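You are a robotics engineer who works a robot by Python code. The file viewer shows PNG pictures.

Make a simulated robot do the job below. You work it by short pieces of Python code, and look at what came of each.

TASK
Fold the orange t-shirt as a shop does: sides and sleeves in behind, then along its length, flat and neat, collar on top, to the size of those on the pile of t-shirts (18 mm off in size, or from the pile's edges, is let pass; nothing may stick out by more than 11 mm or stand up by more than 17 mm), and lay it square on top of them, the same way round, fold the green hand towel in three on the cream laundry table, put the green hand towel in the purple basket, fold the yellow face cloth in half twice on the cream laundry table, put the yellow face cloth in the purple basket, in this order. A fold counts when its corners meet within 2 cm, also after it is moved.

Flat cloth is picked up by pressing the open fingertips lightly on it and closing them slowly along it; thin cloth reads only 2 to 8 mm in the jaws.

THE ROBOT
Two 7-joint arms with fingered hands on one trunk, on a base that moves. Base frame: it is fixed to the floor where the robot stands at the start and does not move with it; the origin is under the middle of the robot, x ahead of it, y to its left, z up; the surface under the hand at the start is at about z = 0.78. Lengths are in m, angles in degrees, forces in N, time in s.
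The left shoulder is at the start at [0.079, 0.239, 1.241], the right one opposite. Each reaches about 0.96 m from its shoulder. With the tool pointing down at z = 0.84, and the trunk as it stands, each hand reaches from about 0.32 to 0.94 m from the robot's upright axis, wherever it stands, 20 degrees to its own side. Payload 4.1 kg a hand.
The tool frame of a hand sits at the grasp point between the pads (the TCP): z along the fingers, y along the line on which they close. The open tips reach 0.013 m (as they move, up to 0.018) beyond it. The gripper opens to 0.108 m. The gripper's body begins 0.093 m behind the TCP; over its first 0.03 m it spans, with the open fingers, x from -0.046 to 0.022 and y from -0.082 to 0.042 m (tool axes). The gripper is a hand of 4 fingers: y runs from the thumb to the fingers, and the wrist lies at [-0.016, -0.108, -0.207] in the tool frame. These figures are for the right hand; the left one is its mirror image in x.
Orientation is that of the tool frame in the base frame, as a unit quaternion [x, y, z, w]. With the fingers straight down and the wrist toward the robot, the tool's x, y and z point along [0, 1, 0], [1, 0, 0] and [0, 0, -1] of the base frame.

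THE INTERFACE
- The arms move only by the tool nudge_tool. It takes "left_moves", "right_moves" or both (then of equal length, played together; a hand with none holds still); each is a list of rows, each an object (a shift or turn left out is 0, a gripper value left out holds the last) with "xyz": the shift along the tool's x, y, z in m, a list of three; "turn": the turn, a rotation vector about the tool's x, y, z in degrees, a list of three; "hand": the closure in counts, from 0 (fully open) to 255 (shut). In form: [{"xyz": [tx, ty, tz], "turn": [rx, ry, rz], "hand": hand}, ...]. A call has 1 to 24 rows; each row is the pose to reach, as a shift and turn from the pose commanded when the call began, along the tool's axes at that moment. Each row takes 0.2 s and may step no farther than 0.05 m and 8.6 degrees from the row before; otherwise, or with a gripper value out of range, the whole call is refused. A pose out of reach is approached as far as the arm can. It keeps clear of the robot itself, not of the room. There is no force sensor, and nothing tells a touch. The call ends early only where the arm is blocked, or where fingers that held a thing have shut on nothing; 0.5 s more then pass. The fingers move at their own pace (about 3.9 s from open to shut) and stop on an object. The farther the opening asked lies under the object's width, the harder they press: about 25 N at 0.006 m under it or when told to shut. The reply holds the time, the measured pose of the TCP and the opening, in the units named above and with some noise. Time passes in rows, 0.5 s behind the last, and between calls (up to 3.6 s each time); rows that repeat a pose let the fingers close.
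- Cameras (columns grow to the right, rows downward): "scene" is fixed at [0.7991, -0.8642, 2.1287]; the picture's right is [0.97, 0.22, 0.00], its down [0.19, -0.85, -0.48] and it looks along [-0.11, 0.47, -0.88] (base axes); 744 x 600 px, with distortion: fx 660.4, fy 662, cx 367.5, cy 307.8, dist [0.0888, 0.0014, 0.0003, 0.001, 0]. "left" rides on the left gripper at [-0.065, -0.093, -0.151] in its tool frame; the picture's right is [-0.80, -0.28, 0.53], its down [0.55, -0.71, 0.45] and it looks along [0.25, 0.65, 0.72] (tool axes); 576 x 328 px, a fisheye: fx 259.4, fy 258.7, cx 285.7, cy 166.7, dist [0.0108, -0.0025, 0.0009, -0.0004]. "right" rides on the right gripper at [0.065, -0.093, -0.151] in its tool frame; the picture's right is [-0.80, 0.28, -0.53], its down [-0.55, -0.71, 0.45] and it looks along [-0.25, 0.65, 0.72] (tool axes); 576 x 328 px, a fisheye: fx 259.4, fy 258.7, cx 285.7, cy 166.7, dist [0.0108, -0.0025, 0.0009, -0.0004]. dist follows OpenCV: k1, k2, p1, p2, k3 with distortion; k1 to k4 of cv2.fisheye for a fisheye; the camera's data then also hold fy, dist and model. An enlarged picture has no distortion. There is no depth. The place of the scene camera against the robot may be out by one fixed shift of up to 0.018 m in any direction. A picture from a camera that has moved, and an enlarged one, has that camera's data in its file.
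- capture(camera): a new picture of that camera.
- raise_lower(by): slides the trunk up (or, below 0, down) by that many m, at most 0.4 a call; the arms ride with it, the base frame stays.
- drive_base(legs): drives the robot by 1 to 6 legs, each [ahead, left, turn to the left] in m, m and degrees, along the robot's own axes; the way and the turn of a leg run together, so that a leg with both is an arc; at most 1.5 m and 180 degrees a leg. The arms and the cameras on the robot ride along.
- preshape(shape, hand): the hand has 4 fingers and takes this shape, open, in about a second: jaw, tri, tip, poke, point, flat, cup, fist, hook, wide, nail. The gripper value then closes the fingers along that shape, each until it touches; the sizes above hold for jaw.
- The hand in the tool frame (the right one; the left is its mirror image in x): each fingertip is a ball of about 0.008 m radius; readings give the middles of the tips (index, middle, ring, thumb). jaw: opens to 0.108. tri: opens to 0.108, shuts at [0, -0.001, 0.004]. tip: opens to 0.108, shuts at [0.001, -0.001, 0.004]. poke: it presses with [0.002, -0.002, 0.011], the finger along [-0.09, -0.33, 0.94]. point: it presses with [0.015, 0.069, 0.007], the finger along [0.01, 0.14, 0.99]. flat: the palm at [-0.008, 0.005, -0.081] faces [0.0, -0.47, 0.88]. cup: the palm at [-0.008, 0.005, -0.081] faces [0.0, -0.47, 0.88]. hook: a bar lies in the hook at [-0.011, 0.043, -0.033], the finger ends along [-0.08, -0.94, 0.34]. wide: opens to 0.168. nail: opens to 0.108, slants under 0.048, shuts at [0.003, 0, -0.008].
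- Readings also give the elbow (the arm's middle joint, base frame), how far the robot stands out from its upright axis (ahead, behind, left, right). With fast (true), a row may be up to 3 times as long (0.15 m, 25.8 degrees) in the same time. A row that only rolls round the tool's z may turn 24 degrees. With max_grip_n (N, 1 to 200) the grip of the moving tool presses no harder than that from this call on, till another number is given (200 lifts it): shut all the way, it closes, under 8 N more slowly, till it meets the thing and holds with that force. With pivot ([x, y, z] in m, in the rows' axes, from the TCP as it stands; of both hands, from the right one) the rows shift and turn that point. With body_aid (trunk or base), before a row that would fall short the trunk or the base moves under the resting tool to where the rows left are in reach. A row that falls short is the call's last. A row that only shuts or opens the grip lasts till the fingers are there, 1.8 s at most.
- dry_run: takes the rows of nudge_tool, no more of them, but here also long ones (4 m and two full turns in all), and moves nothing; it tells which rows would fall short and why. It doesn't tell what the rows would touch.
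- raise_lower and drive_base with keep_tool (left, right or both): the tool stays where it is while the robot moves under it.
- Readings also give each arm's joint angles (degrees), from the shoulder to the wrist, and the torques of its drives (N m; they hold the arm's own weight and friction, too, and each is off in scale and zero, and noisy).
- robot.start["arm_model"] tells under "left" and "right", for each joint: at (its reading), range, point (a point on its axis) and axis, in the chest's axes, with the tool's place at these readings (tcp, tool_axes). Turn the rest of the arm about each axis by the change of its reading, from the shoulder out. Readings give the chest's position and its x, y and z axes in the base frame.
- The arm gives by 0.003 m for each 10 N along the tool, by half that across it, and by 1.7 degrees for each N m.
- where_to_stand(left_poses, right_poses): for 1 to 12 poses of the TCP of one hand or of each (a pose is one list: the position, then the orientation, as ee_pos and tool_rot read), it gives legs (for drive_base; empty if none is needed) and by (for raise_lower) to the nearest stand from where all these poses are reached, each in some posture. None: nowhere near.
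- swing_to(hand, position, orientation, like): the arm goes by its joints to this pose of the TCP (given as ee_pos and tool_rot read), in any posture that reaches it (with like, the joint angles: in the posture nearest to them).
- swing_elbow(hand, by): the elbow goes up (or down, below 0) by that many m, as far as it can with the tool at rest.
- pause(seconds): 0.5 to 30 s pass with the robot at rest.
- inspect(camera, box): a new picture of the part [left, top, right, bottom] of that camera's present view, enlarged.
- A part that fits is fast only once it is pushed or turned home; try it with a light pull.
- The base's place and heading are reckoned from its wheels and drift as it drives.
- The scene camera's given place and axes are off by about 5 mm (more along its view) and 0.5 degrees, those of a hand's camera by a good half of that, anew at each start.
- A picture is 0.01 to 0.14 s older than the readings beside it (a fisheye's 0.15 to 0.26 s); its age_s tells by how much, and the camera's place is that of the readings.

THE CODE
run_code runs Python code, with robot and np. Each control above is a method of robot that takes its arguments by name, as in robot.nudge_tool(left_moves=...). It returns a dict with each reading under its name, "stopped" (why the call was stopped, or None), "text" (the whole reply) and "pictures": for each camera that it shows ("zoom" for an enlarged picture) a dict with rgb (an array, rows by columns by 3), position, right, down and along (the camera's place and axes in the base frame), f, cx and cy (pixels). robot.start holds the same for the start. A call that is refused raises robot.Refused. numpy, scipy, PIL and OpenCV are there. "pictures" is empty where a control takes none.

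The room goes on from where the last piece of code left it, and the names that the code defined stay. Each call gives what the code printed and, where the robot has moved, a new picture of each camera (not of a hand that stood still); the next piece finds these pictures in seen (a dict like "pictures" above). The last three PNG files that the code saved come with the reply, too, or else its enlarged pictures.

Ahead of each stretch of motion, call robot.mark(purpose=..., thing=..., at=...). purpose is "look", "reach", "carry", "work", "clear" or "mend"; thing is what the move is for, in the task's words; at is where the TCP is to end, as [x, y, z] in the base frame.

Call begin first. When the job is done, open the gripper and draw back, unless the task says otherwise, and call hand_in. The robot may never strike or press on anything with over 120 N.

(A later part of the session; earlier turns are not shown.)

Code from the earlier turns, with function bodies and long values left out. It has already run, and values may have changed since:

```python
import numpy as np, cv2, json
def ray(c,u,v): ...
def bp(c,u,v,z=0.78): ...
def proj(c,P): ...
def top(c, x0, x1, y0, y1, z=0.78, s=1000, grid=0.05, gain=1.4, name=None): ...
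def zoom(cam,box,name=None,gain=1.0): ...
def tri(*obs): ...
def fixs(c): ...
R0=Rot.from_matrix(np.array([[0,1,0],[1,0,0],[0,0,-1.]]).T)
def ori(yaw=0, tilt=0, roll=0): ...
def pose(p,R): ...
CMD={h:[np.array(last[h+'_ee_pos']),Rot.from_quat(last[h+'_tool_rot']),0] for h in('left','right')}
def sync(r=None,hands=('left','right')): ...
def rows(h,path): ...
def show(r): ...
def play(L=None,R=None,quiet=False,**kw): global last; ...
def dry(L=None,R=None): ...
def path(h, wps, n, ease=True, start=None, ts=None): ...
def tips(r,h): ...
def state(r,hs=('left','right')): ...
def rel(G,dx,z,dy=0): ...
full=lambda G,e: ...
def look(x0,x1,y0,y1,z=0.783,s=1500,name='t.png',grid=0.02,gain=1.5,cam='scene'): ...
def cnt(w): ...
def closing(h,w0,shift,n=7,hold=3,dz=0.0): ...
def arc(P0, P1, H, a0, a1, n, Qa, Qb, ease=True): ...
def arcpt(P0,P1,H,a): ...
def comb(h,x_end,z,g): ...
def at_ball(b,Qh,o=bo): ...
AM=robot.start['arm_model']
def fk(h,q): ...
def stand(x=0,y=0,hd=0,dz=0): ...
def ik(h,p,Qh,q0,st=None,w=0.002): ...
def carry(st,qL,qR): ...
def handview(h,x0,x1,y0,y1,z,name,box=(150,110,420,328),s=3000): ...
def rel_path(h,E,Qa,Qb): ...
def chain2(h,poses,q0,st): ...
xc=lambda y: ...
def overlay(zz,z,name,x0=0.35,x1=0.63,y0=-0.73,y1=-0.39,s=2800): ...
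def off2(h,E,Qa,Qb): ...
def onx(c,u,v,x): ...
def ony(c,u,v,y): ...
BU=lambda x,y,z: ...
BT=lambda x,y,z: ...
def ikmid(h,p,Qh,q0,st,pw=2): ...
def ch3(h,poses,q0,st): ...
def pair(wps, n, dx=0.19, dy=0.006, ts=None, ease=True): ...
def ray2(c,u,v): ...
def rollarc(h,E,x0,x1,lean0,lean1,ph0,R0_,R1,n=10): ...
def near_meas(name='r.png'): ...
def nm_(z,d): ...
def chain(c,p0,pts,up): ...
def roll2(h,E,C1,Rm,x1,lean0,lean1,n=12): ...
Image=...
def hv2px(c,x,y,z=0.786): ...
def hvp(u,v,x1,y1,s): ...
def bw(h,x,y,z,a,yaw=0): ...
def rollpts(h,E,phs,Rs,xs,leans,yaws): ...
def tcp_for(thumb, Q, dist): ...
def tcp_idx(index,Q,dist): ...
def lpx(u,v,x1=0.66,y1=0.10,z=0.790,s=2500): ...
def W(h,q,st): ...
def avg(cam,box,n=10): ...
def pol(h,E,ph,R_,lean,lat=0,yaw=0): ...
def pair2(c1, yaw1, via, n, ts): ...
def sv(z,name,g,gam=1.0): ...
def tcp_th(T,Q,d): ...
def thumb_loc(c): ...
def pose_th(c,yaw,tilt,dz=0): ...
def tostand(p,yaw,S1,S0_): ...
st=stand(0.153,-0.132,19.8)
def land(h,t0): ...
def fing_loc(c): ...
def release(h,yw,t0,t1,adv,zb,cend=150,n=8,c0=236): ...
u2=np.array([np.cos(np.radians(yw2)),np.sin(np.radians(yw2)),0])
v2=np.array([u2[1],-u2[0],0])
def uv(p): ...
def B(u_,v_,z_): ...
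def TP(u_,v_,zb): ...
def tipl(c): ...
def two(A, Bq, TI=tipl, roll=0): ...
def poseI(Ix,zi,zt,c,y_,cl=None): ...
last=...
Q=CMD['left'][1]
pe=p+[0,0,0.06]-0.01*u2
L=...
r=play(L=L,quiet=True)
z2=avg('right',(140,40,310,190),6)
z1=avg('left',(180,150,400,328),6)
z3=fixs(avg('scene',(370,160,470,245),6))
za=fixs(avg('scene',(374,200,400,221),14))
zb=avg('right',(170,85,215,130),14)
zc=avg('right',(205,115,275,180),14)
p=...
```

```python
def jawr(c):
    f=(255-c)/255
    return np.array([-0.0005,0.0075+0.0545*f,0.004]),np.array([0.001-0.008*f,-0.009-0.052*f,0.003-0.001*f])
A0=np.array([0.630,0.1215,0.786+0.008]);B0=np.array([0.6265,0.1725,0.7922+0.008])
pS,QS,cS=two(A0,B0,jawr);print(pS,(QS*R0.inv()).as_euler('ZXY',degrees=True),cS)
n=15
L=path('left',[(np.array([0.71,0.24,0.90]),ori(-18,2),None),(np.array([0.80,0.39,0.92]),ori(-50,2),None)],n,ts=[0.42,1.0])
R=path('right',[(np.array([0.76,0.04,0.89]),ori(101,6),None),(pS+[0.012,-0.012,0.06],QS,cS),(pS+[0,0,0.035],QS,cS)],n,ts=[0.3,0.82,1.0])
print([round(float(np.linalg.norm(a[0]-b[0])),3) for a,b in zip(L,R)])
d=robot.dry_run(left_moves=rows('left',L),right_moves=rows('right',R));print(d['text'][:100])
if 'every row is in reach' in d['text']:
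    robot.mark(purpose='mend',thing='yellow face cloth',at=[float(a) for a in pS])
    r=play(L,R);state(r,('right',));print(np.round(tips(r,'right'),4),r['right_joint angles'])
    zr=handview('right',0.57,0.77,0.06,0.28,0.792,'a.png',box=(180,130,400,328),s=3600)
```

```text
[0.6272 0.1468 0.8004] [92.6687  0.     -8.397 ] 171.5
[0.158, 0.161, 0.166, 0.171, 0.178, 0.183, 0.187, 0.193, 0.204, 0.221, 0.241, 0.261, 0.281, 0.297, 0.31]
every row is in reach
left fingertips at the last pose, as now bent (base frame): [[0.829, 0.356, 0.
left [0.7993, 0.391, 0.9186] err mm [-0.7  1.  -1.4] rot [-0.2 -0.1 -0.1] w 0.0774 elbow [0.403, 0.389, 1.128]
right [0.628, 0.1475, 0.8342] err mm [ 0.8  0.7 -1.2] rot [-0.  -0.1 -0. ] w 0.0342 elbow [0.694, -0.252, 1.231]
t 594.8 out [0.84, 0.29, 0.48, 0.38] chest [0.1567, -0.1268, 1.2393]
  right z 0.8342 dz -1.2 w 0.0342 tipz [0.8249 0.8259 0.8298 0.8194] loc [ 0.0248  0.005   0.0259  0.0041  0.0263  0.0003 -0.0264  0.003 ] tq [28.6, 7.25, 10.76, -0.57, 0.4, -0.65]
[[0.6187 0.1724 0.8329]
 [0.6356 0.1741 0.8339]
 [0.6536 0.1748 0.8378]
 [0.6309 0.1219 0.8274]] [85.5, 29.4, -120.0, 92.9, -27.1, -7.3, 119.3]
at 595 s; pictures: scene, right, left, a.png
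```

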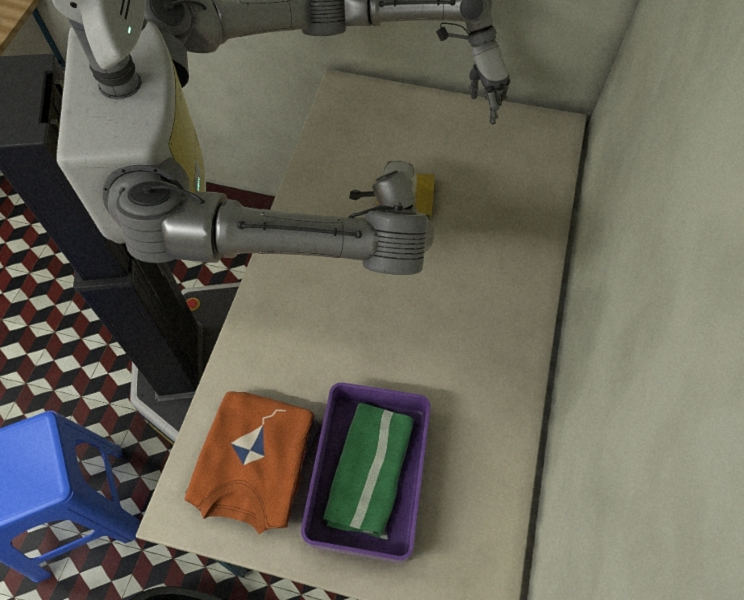

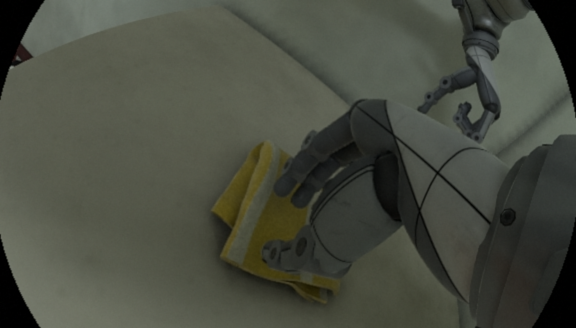

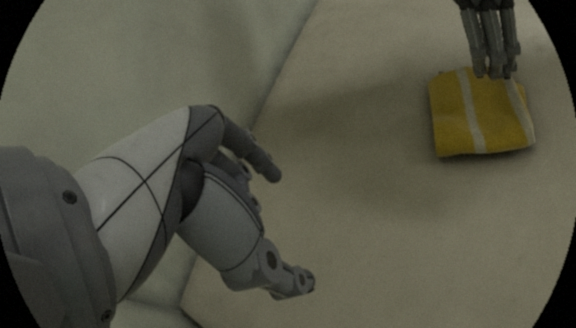

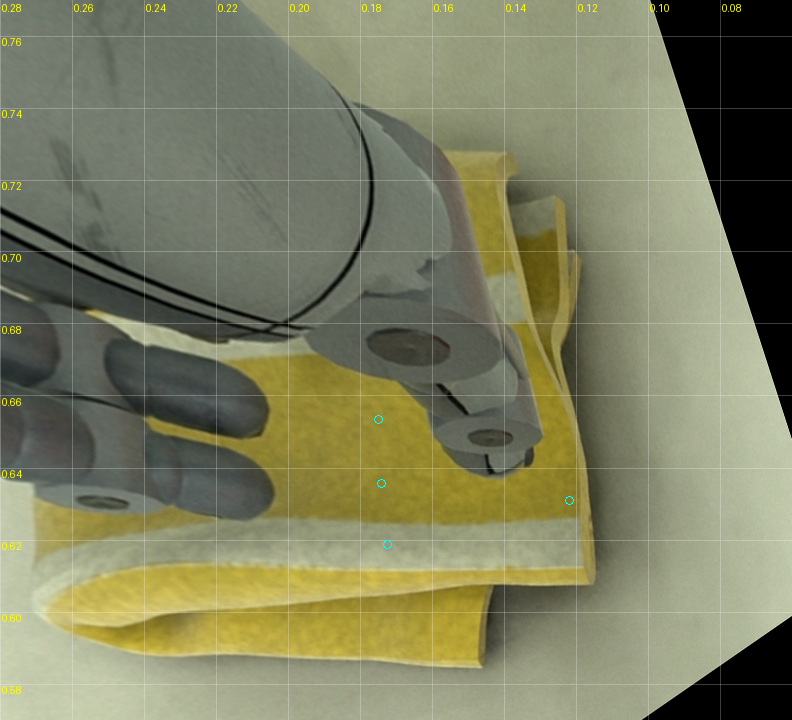

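```python
pP=pS+[0,0.001,0.0004];yS=92.67
L=None;R=[(pP+[0,0,dz],QS,None) for dz in(0.018,0.007,0.002,0)]
Fx=pP+QS.apply(jawr(cS)[0]);print(Fx[2]-0.008,(pP+QS.apply(jawr(cS)[1]))[2]-0.008)
cp=cS
for c,t_ in[(184,8.8),(196,9.3),(208,8.5),(220,7),(232,6),(244,5),(255,5),(255,5),(255,5)]:
    Q=ori(yS,t_);R.append((Fx-Q.apply(jawr(min(0.7*c+0.3*cp,234))[0]),Q,c));cp=c
print([round(float((q[0]+q[1].apply(jawr(min(q[2],234))[1]))[2]-0.008),4) for q in R[4:]])
robot.mark(purpose='mend',thing='yellow face cloth',at=[float(a) for a in R[-1][0]])
r=play(R=R,max_grip_n=14);state(r,('right',))
z2=avg('right',(180,130,380,300),6);sv(z2,'a.png',2.6,0.8)
z1=avg('left',(410,30,560,175),6);sv(z1,'b.png',2.4,0.8)
```

```text
0.7925889606880273 0.7864
[0.7867, 0.787, 0.7883, 0.7898, 0.7909, 0.7915, 0.7915, 0.7915, 0.7915]
left [0.7995, 0.3914, 0.9196] err mm [-0.5  1.4 -0.4] rot [-0.3 -0.1  0. ] w 0.0774 elbow [0.403, 0.389, 1.129]
right [0.627, 0.1625, 0.804] err mm [0.4 1.4 0.5] rot [ 0.2 -0.4  0.2] w 0.016 elbow [0.685, -0.218, 1.22]
t 598.3 out [0.84, 0.29, 0.48, 0.34] chest [0.1563, -0.1268, 1.2393]
  right z 0.804 dz 0.5 w 0.016 tipz [0.7942 0.7945 0.7972 0.7944] loc [ 0.0121  0.0029  0.0146  0.0029  0.011   0.     -0.0086  0.0008] tq [26.42, 6.65, 7.85, -0.94, 0.37, -0.37]
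at 598 s; pictures: scene, right, a.png, b.png
```

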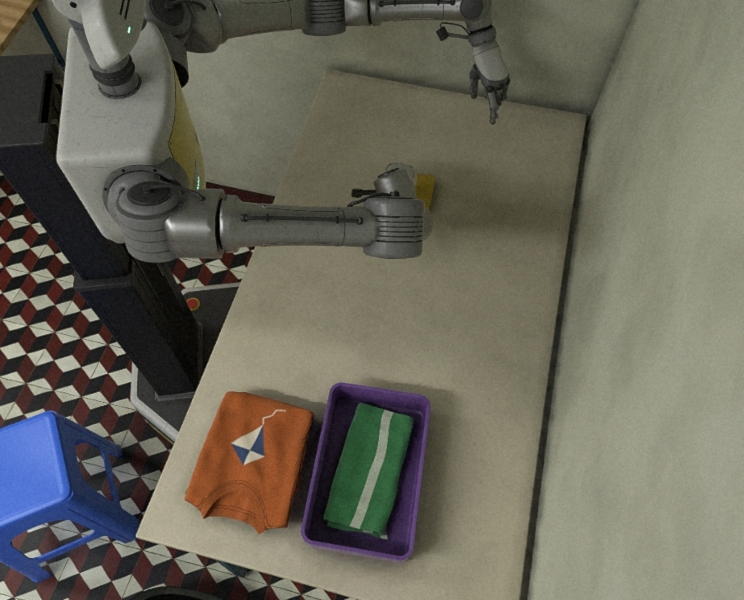

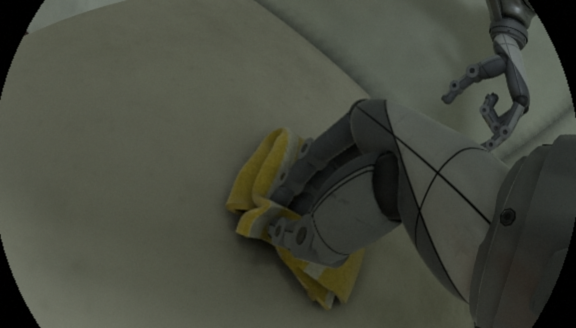

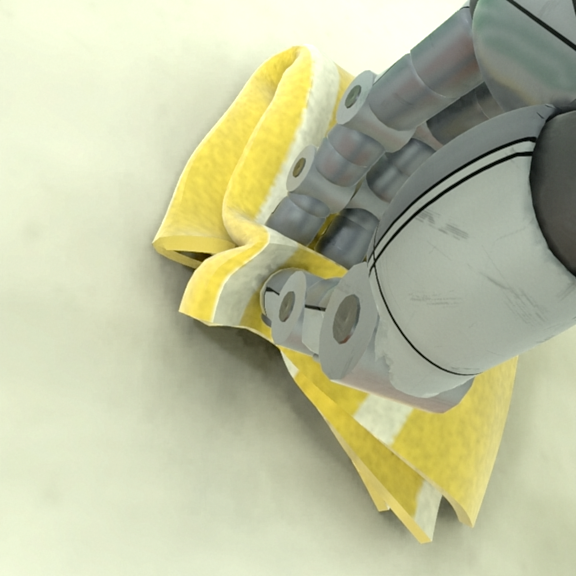

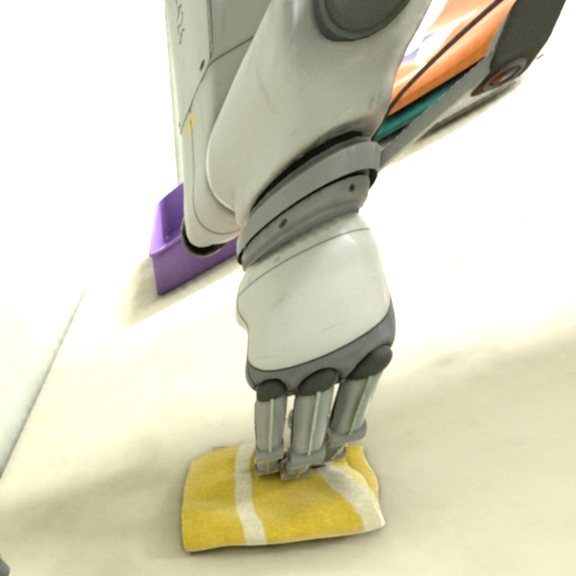

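```python
p=CMD['right'][0].copy()
R=path('right',[(p+[0.002,0.012,0.04],ori(yS,5),None),(np.array([0.64,0.215,0.91]),ori(96,6),None),(np.array([0.665,0.225,0.99]),ori(100,8),None),(np.array([0.675,0.215,1.06]),ori(103,8),None)],14)
d=robot.dry_run(right_moves=rows('right',R));print(d['text'][:100])
if 'every row is in reach' in d['text']:
    robot.mark(purpose='mend',thing='yellow face cloth',at=[float(a) for a in R[-1][0]])
    r=play(R=R);state(r,('right',));print(r['right_joint angles'])
    z2=avg('right',(160,130,420,328),4);sv(z2,'a.png',2.6,0.8)
    z1=avg('left',(380,0,576,200),4);sv(z1,'b.png',2.4,0.8)
    z3=fixs(avg('scene',(350,90,480,230),4));sv(z3,'c.png',2.2,0.8)
```

```text
every row is in reach
right fingertips at the last pose, as now bent (base frame): [[0.665, 0.226, 1
left [0.7995, 0.3916, 0.9195] err mm [-0.5  1.6 -0.5] rot [-0.3 -0.1 -0.1] w 0.0774 elbow [0.403, 0.389, 1.129]
right [0.6751, 0.2167, 1.0594] err mm [ 0.1  1.7 -0.6] rot [-0.2  0.1  0.1] w 0.0074 elbow [0.675, -0.228, 1.368]
t 601.6 out [0.84, 0.29, 0.48, 0.35] chest [0.1566, -0.1264, 1.2399]
  right z 1.0594 dz -0.6 w 0.0074 tipz [1.0486 1.0486 1.0522 1.0487] loc [ 0.0126  0.0046  0.0128  0.0046  0.0064  0.     -0.0078  0.0017] tq [30.98, 8.54, 11.51, -4.24, 1.0, -0.63]
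[104.9, 31.6, -111.8, 82.5, -18.7, 23.5, 119.9]
at 603 s; pictures: scene, right, a.png, b.png, c.png
```

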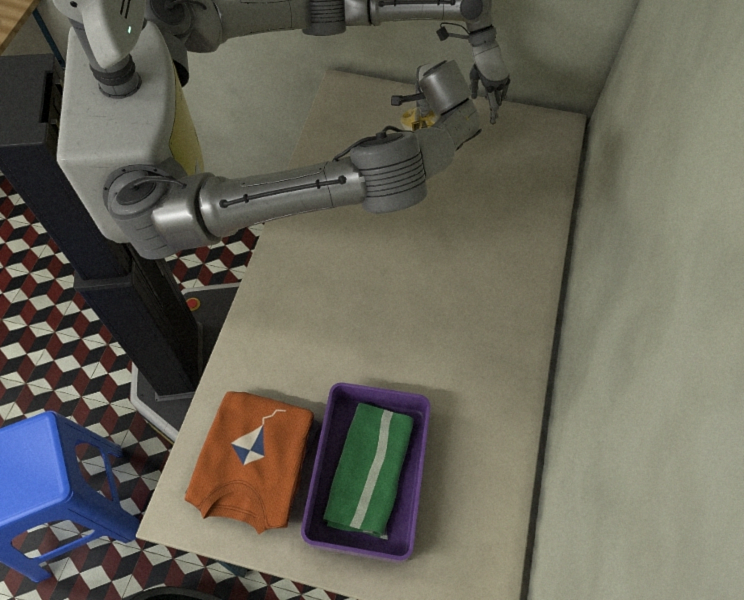

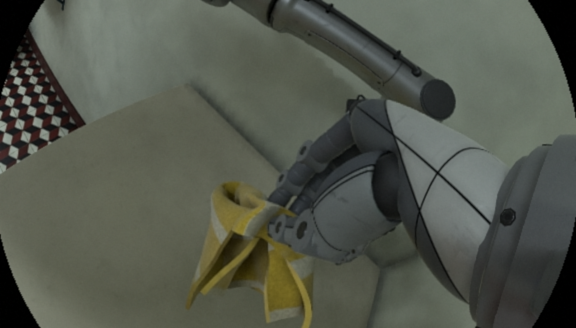

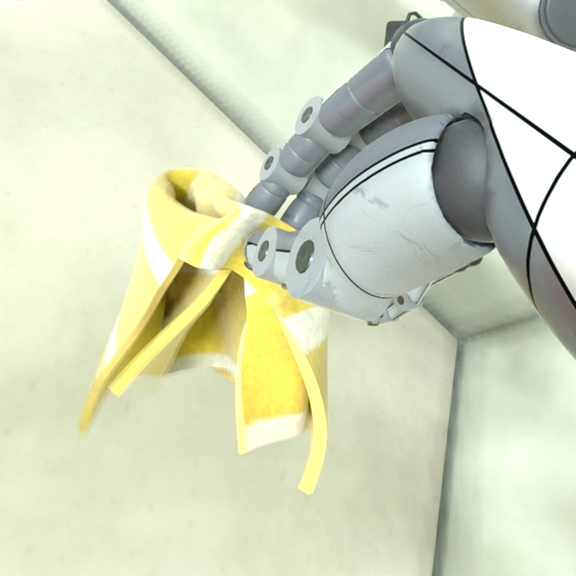

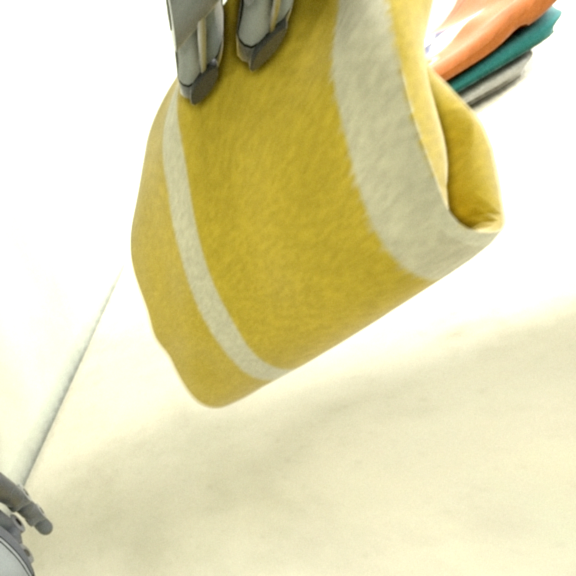

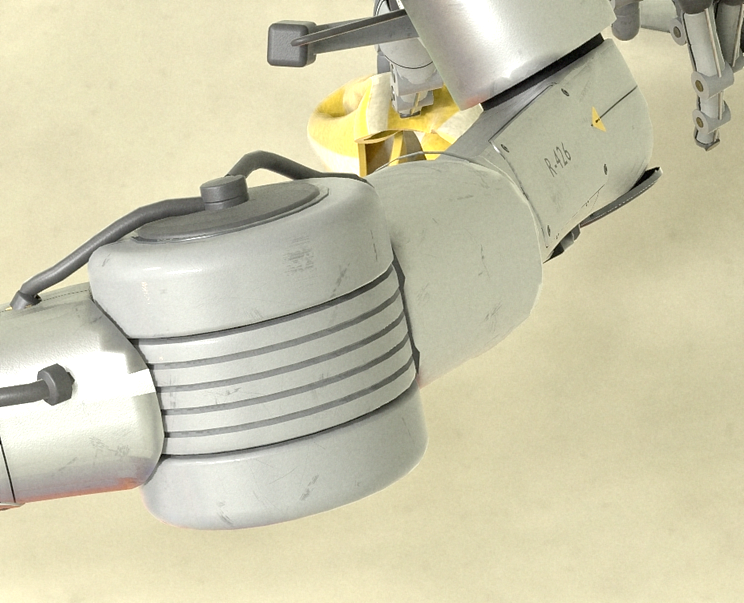

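```python
R=path('right',[(np.array([0.675,0.225,0.945]),ori(101,8),None),(np.array([0.68,0.19,0.90]),ori(100,8),None),(np.array([0.688,0.135,0.855]),ori(100,8),None),(np.array([0.697,0.085,0.822]),ori(100,6),None)],14)
robot.mark(purpose='mend',thing='yellow face cloth',at=[float(a) for a in R[-1][0]])
r=play(R=R);state(r,('right',))
z2=avg('right',(160,110,400,328),4);sv(z2,'a.png',2.6,0.8)
z1=avg('left',(380,10,530,140),4);sv(z1,'b.png',2.4,0.8)
```

```text
left [0.7997, 0.3913, 0.9195] err mm [-0.3  1.3 -0.5] rot [-0.2 -0.1 -0. ] w 0.0774 elbow [0.403, 0.389, 1.129]
right [0.698, 0.0855, 0.8209] err mm [ 1.   0.5 -1.1] rot [-0.2 -0.1  0.2] w 0.0058 elbow [0.6969, -0.319, 1.203]
t 606.2 out [0.84, 0.29, 0.48, 0.45] chest [0.1569, -0.1269, 1.24]
  right z 0.8209 dz -1.1 w 0.0058 tipz [0.8091 0.8083 0.8131 0.8104] loc [ 0.0112  0.0049  0.012   0.0058  0.0066  0.0005 -0.0091  0.0016] tq [30.07, 7.2, 10.4, -0.58, 0.62, -0.31]
at 606 s; pictures: scene, right, a.png, b.png
```

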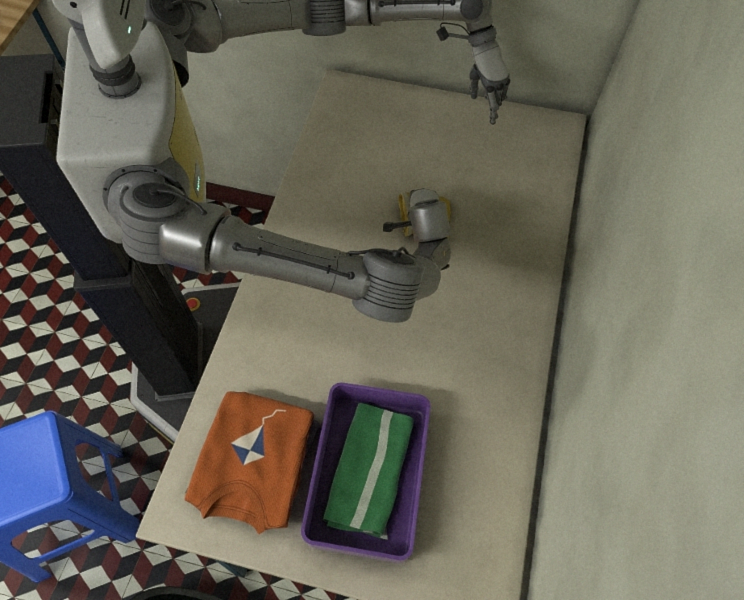

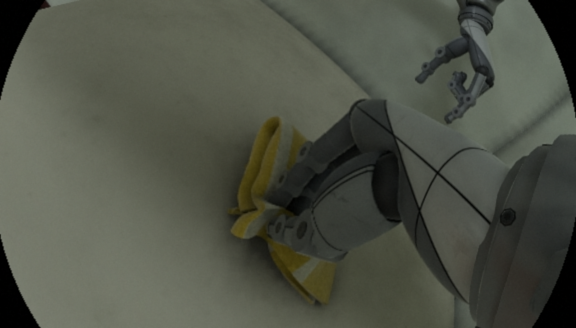

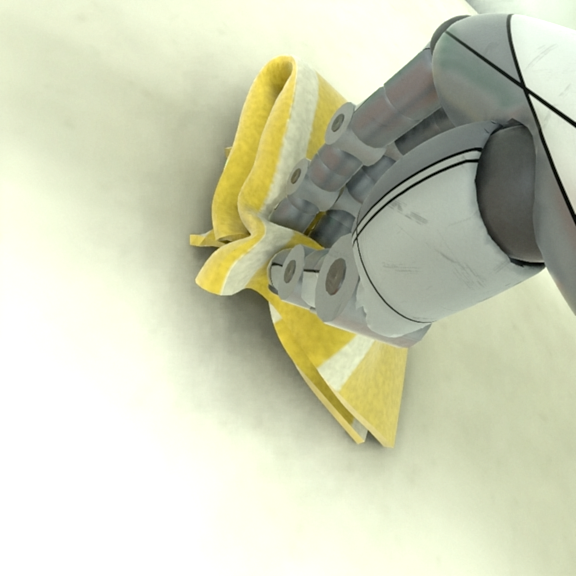

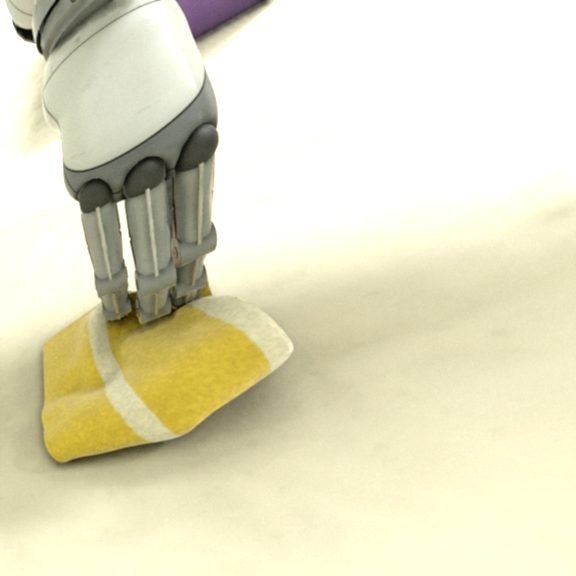

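```python
p=CMD['right'][0].copy();Q=CMD['right'][1]
R=[(p+[0,0,-0.002],Q,228),(p+[0,0,-0.003],Q,212),(p+[0,0,-0.003],Q,205),(p+[0,0,-0.003],Q,205)]
robot.mark(purpose='mend',thing='yellow face cloth',at=[float(a) for a in R[-1][0]])
r=play(R=R);state(r,('right',))
z2=avg('right',(200,150,360,310),6);sv(z2,'a.png',2.6,0.8)
z1=avg('left',(380,10,530,140),4);sv(z1,'b.png',2.4,0.8)
```

```text
left [0.7998, 0.3911, 0.9196] err mm [-0.2  1.1 -0.4] rot [-0.2 -0.1 -0. ] w 0.0774 elbow [0.403, 0.389, 1.129]
right [0.698, 0.0856, 0.8181] err mm [ 1.   0.6 -0.9] rot [-0.2 -0.1  0.2] w 0.0224 elbow [0.696, -0.318, 1.201]
t 607.6 out [0.84, 0.29, 0.48, 0.44] chest [0.1569, -0.1271, 1.24]
  right z 0.8181 dz -0.9 w 0.0224 tipz [0.8082 0.8084 0.8116 0.8057] loc [ 0.0186  0.0038  0.0179  0.0035  0.0182  0.0004 -0.0186  0.0026] tq [29.77, 7.56, 10.97, -0.27, 0.63, -0.36]
at 608 s; pictures: scene, right, a.png, b.png
```

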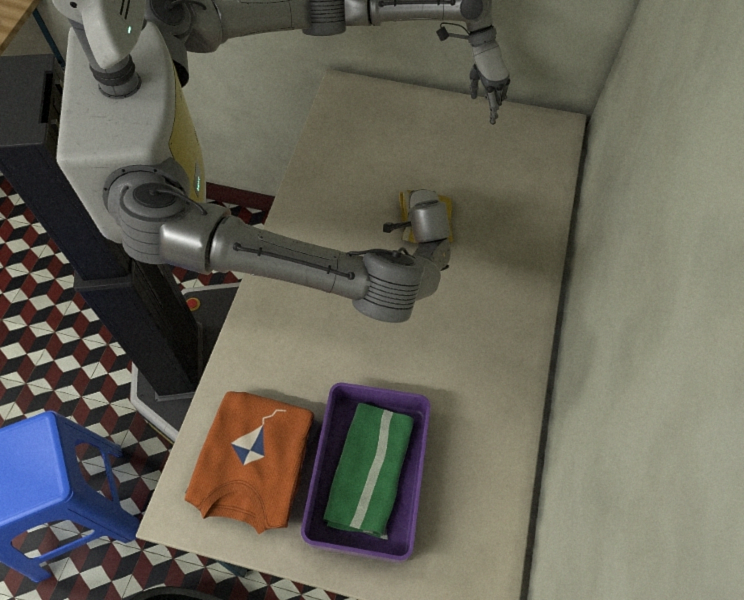

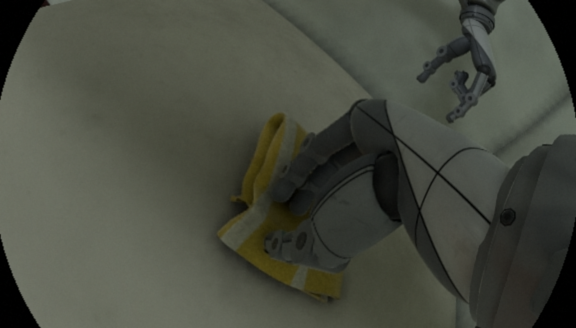

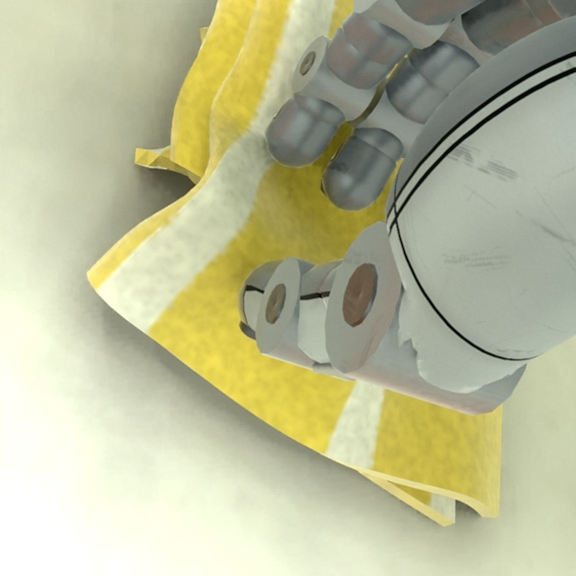

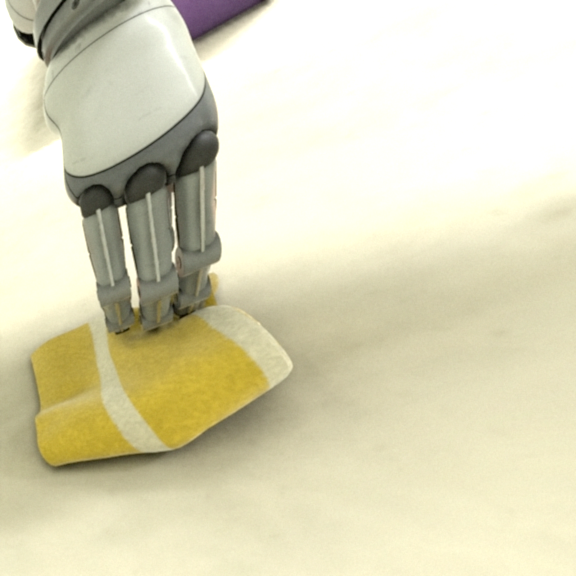

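```python
for nm,(a,b,zs_) in {'toptube':(87,277,(0.785,0.79,0.795)),'stripe end':(330,453,(0.785,0.79)),'T_R':(496,516,(0.784,0.79)),'B_R':(452,525,(0.783,0.788)),'bot tube end':(173,165,(0.79,0.80,0.81)),'corner':(135,157,(0.783,)),'side':(200,185,(0.80,0.81))}.items():
    print(nm,[np.round(bp(z2,a,b,zz),3).tolist() for zz in zs_])
zf=avg('right',(160,100,400,328),4)
top(zf,0.62,0.84,0.0,0.24,z=0.79,s=3400,grid=0.02,gain=2.2,name='a.png')
top(z1,0.62,0.84,0.0,0.24,z=0.80,s=3400,grid=0.02,gain=2.2,name='b.png')
z=look(0.62,0.84,0.0,0.24,z=0.79,s=3400,name='c.png',gain=1.9)
print(np.round(tips(last,'right'),3))
```

```text
toptube [[0.67, 0.059, 0.785], [0.67, 0.056, 0.79], [0.669, 0.054, 0.795]]
stripe end [[0.743, 0.063, 0.785], [0.74, 0.06, 0.79]]
T_R [[0.795, 0.079, 0.784], [0.79, 0.075, 0.79]]
B_R [[0.783, 0.07, 0.783], [0.779, 0.067, 0.788]]
bot tube end [[0.67, 0.095, 0.79], [0.669, 0.087, 0.8], [0.668, 0.079, 0.81]]
corner [[0.662, 0.094, 0.783]]
side [[0.677, 0.088, 0.8], [0.676, 0.08, 0.81]]
[[0.686 0.103 0.816]
 [0.704 0.105 0.816]
 [0.722 0.108 0.82 ]
 [0.702 0.068 0.814]]
at 608 s; pictures: a.png, b.png, c.png
```

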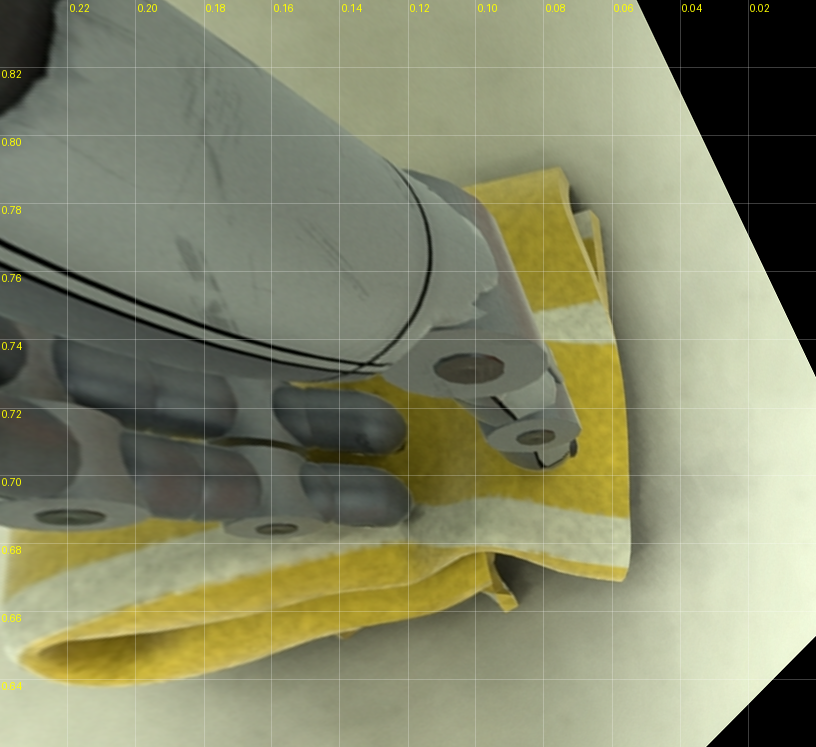

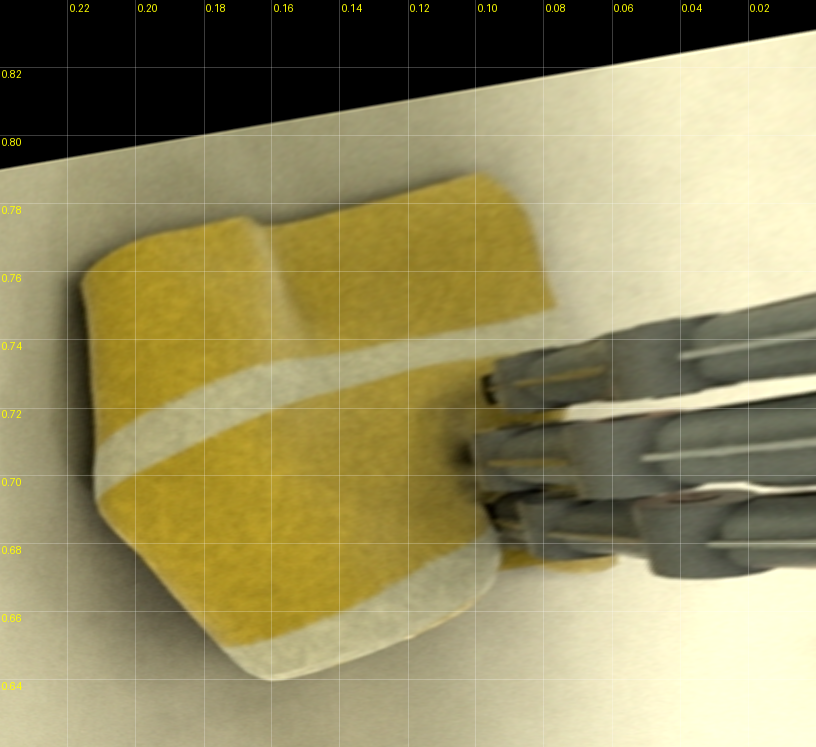

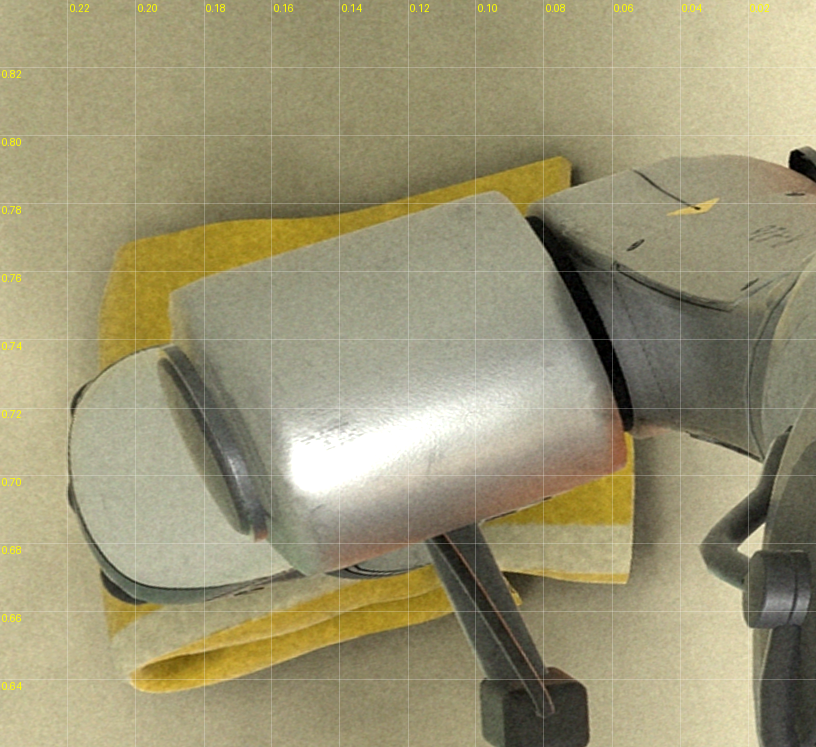

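```python
print(CMD['right'][0],CMD['right'][2],CMD['left'][0],CMD['left'][2])
print(last['right_ee_pos'],last['right_joint angles'] if 'right_joint angles' in last else [k for k in last])
zz=look(0.58,0.86,-0.04,0.28,z=0.787,s=2800,name='t.png',gain=1.3)
z1=avg('right',(100,60,460,328),4);sv(z1,'h.png',1.5)
c=robot.capture(camera='scene');Image.fromarray(c['pictures']['scene']['rgb']).save('s.png')
```

```text
[0.697 0.085 0.819] 205 [0.8  0.39 0.92] 68
[0.698, 0.0856, 0.8181] [77.6, 37.4, -112.6, 84.2, -26.1, 12.1, 102.4]
at 608 s; pictures: t.png, h.png, s.png
```

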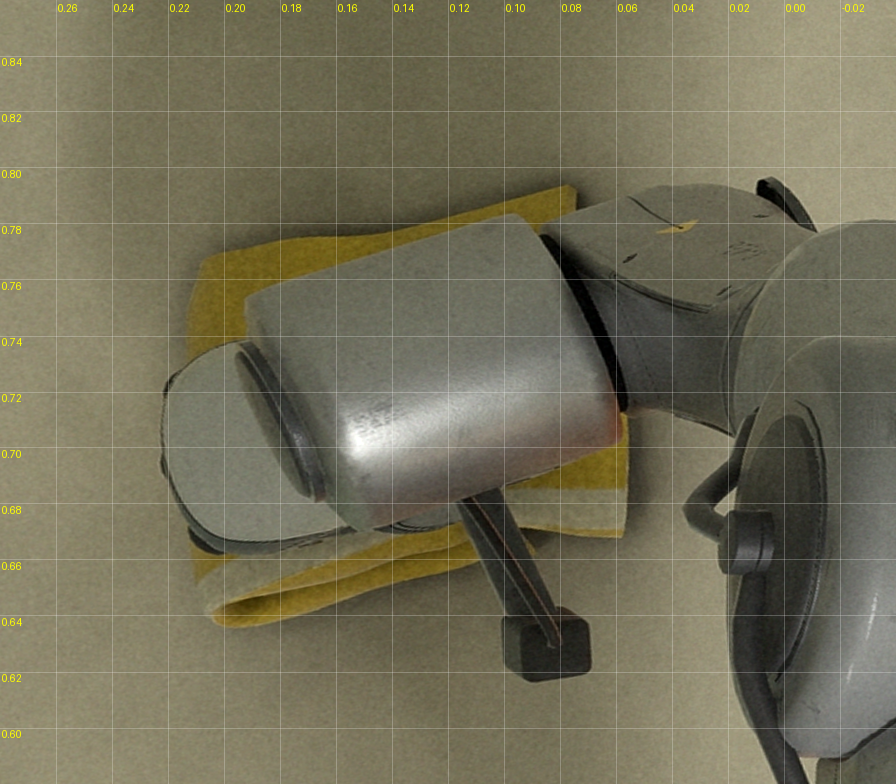

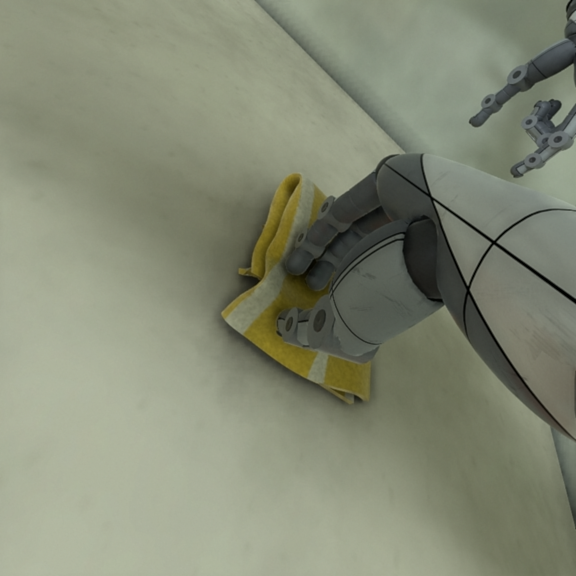

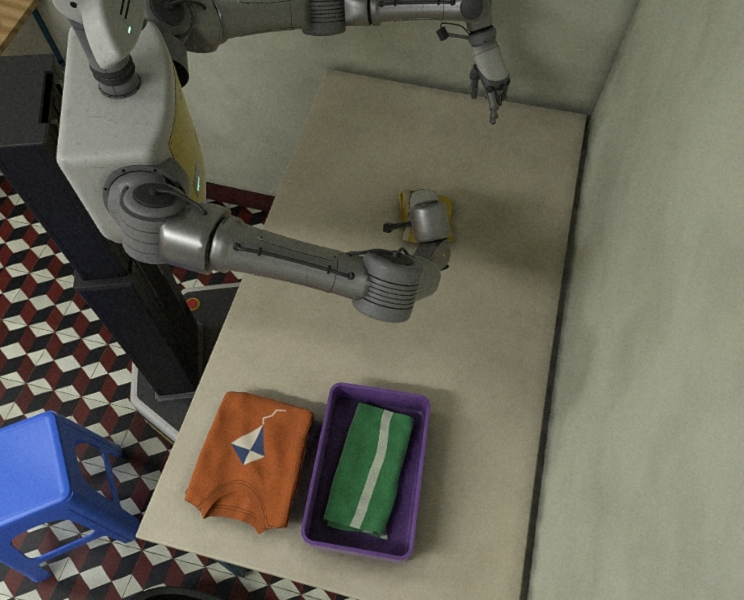

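```python
z1=avg('right',(215,110,375,270),6);sv(z1,'h.png',1.7)
c=robot.capture(camera='left');Image.fromarray(c['pictures']['left']['rgb']).save('l.png')
cl=c['pictures']['left']
print(cl['position'])
uv=proj(cl,[[0.7,0.13,0.79],[0.64,0.2,0.79],[0.79,0.07,0.79]]);print(uv)
b=[uv[:,0].min()-30,uv[:,1].min()-30,uv[:,0].max()+30,uv[:,1].max()+30]
b=[max(0,b[0]),max(0,b[1]),min(576,b[2]),min(328,b[3])]
z2=avg('left',b,6);sv(z2,'l2.png',1.7)
```

```text
[0.6856 0.4256 1.0668]
[[447.3472  76.651 ]
 [493.9469 113.0715]
 [392.5037  57.5611]]
at 608 s; pictures: h.png, l.png, l2.png
```

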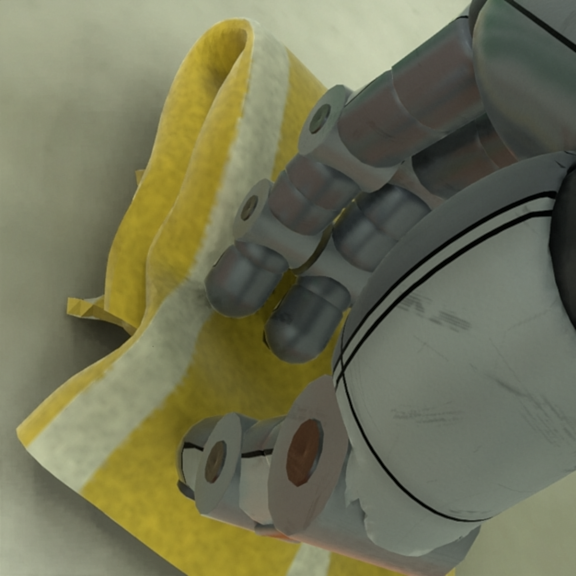

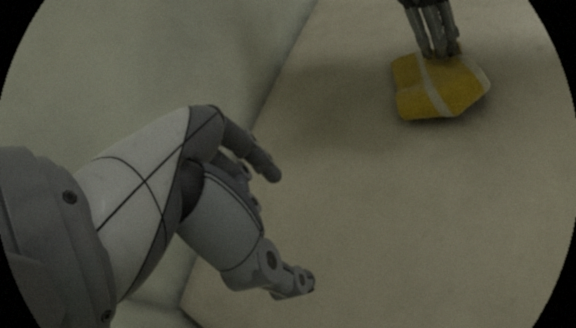

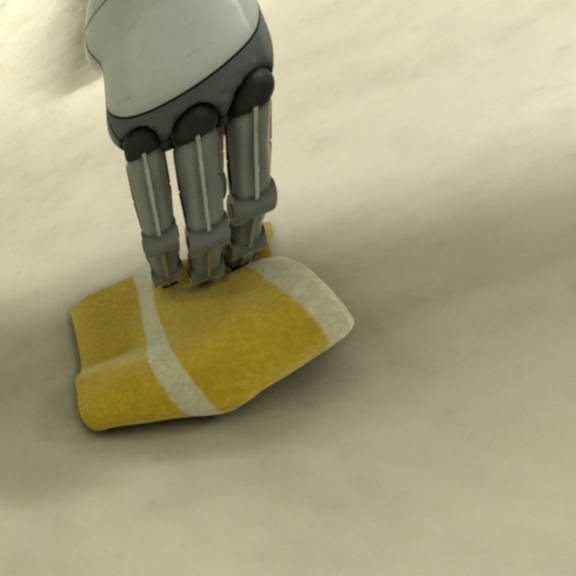

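```python
zr=avg('right',(230,195,350,315),8);sv(zr,'h.png',2.0)
print(zr['position'])
I=top(zr,0.64,0.82,0.02,0.16,z=0.787,s=5000,grid=0.02,gain=2.0,name='t.png')
```

```text
[ 0.6531 -0.0326  0.9587]
at 608 s; pictures: h.png, t.png
```

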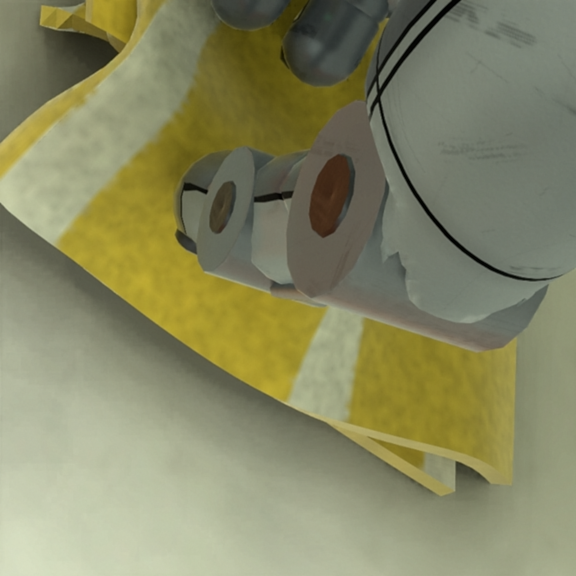

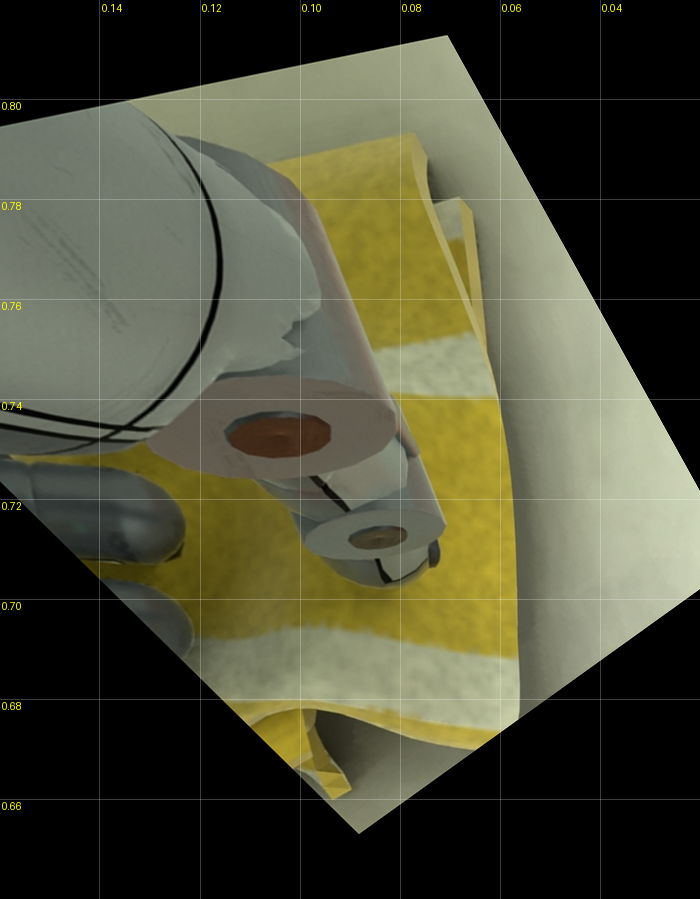

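```python
Qg=ori(100,1.7);cg=168
pg=np.array([0.760,0.076,0])-Qg.apply(thumb_loc(cg));pg[2]=0.7958;print(pg)
A1=path('right',[(np.array([0.715,0.090,0.826]),ori(100,4),195),(pg+[-0.004,0,0.022],Qg,cg),(pg,Qg,cg)],9,ts=[0.3,0.65,1])
s0=(pg,Qg,255)
A2=path('right',[(np.array([0.747,0.135,0.87]),Qg,None),(np.array([0.745,0.15,0.96]),ori(92,2),None),(np.array([0.79,0.13,1.04]),ori(55,2),None),(np.array([0.86,0.09,1.04]),ori(20,4),None)],22,start=s0,ts=[0.24,0.45,0.72,1])
uL=np.array([np.cos(np.radians(20)),np.sin(np.radians(20)),0])
pe=np.array([0.86,0.09,0])-0.30*uL
print(pe)
r=robot.dry_run(right_moves=rows('right',[A1[-1]]+A2[1::2]+[(np.array([pe[0],pe[1],0.80]),ori(20,4),None)]));print(r['text'])
q=np.array(last['right_joint angles'])
for p,Q,_ in [A1[-1]]+A2[1::2]:
    q,e,el=ik('right',p,Q,q,st);print(np.round(q),round(e,3),el)
print(AM['right']['range'])
```

```text
[0.7537 0.1019 0.7958]
[ 0.5781 -0.0126  0.    ]
every row is in reach
right fingertips at the last pose, as now bent (base frame): [[0.594, 0.003, 0.796], [0.599, -0.015, 0.796], [0.605, -0.031, 0.8], [0.561, -0.019, 0.794]]
[  77.   30. -113.   66.  -22.   23.  100.] 0.001 [ 0.6912 -0.2744  1.1783]
[  79.   30. -114.   67.  -22.   23.  102.] 0.0 [ 0.6926 -0.268   1.1906]
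[  82.   29. -115.   68.  -22.   23.  104.] 0.0 [ 0.6942 -0.2606  1.2098]
[  86.   30. -116.   70.  -21.   23.  107.] 0.0 [ 0.6954 -0.2543  1.2355]
[  92.   31. -118.   74.  -20.   21.  114.] 0.0 [ 0.6949 -0.2504  1.2767]
[  99.   32. -120.   79.  -19.   19.  121.] 0.0 [ 0.6895 -0.2486  1.3235]
[ 110.   33. -130.   86.  -13.    9.  135.] 0.001 [ 0.6692 -0.2388  1.3928]
[ 120.   31. -140.   90.   -5.    3.  147.] 0.001 [ 0.6393 -0.2195  1.4474]
[ 124.   28. -145.   97.   25.   -8.  132.] 0.003 [ 0.6201 -0.2006  1.4684]
[ 125.   27. -145.   99.   41.  -16.  127.] 0.001 [ 0.6156 -0.1937  1.4711]
[ 125.   26. -145.   99.   51.  -21.  126.] 0.0 [ 0.6134 -0.1873  1.4703]
[ 125.   25. -145.   98.   58.  -25.  125.] 0.0 [ 0.6126 -0.1822  1.468 ]
[[-66.0, 170.0], [-23.0, 147.0], [-147.0, 147.0], [2.0, 144.0], [-164.0, 164.0], [-115.0, 115.0], [-172.0, 172.0]]
at 608 s; pictures: scene
```

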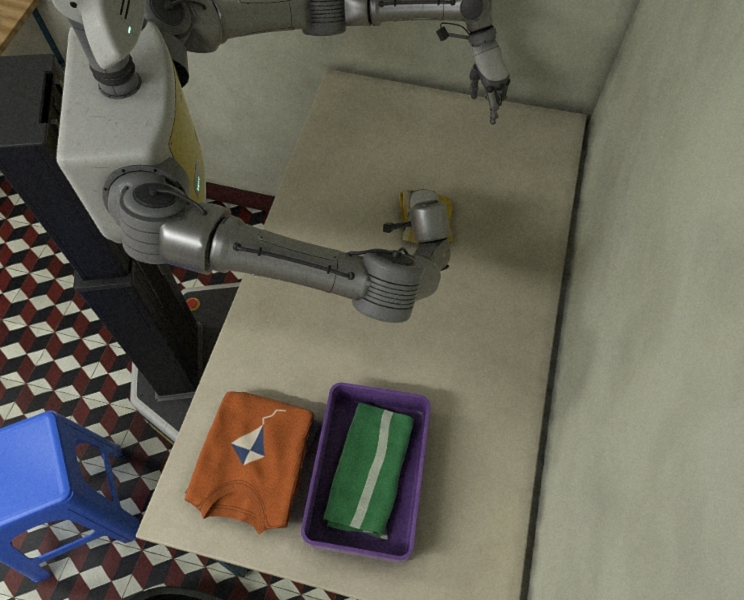

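```python
print({k:v for k,v in r.items() if k not in('pictures','text')})
q=np.array(last['right_joint angles'])
for p,Q,_ in [A1[-1]]+A2[1::2]+[(np.array([0.72,0.04,0.90]),ori(20,4),None),(np.array([pe[0],pe[1],0.80]),ori(20,4),None),(np.array([0.78,0.04,0.80]),ori(10,2),None),(np.array([0.66,0.04,0.91]),ori(10,25),None),(np.array([0.58,0.02,0.82]),ori(10,45),None)]:
    q,e,el=ikmid('right',p,Q,q,st);print(np.round(q),round(e,3),el)
```

```text
{'stopped': None, 'every row is in reach': '', 'right fingertips at the last pose, as now bent (base frame)': [[0.594, 0.003, 0.796], [0.599, -0.015, 0.796], [0.605, -0.031, 0.8], [0.561, -0.019, 0.794]]}
[ 64.  30. -84.  60. -63.  38. 120.] 0.001 [ 0.6732 -0.2995  1.1089]
[ 66.  30. -85.  61. -63.  38. 122.] 0.001 [ 0.6771 -0.2936  1.1206]
[ 69.  30. -87.  62. -62.  38. 125.] 0.001 [ 0.6827 -0.2867  1.1391]
[ 73.  30. -89.  64. -60.  38. 128.] 0.001 [ 0.689  -0.2804  1.1648]
[ 81.  32. -95.  69. -56.  33. 135.] 0.001 [ 0.697  -0.2754  1.2154]
[  93.   34. -110.   75.  -40.   25.  135.] 0.001 [ 0.6958 -0.263   1.2939]
[ 73.  35. -69. 100.  65. -55.  25.] 0.0 [ 0.6957 -0.3099  1.1867]
[ 77.  38. -71. 102.  58. -59.  44.] 0.0 [ 0.6999 -0.3146  1.2165]
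[ 79.  38. -73. 102.  52. -64.  59.] 0.0 [ 0.7007 -0.3141  1.2248]
[ 79.  38. -75. 101.  48. -69.  70.] 0.0 [ 0.7009 -0.3123  1.2288]
[ 80.  38. -77.  99.  46. -73.  78.] 0.0 [ 0.7011 -0.3092  1.2331]
[ 81.  38. -78.  97.  46. -75.  83.] 0.0 [ 0.7012 -0.3059  1.2368]
[ 53.  33. -73. 117.  18. -92.  88.] 0.001 [ 0.6493 -0.3524  1.0589]
[  4.   9. -54. 120. -25. -90.  51.] 0.001 [ 0.3516 -0.3505  0.8576]
[ 41.  22. -62.  94.   8. -84.  81.] 0.001 [ 0.5892 -0.3242  0.9767]
[ 13.   0. -51. 113. -44. -88.  55.] 0.001 [ 0.3908 -0.2728  0.8691]
[ -3.   7. -61.  99. -81. -71.  87.] 0.001 [ 0.298  -0.3582  0.8545]
at 608 s; pictures: none, as the robot has not moved
```

```python
robot.mark(purpose='mend',thing='yellow face cloth',at=[float(a) for a in pg])
r=play(R=A1,quiet=True);state(r,('right',))
zr=avg('right',(215,130,375,290),4);sv(zr,'h.png',2.0)
```

```text
right z 0.7984 dz 2.6 w 0.0371 tipz [0.7872 0.7867 0.7911 0.7872] loc [ 0.026   0.0038  0.0255  0.0043  0.0258 -0.0001 -0.027   0.0026] tq [27.33, 6.48, 7.24, -2.3, 0.46, -0.56]
at 610 s; pictures: scene, right, h.png
```

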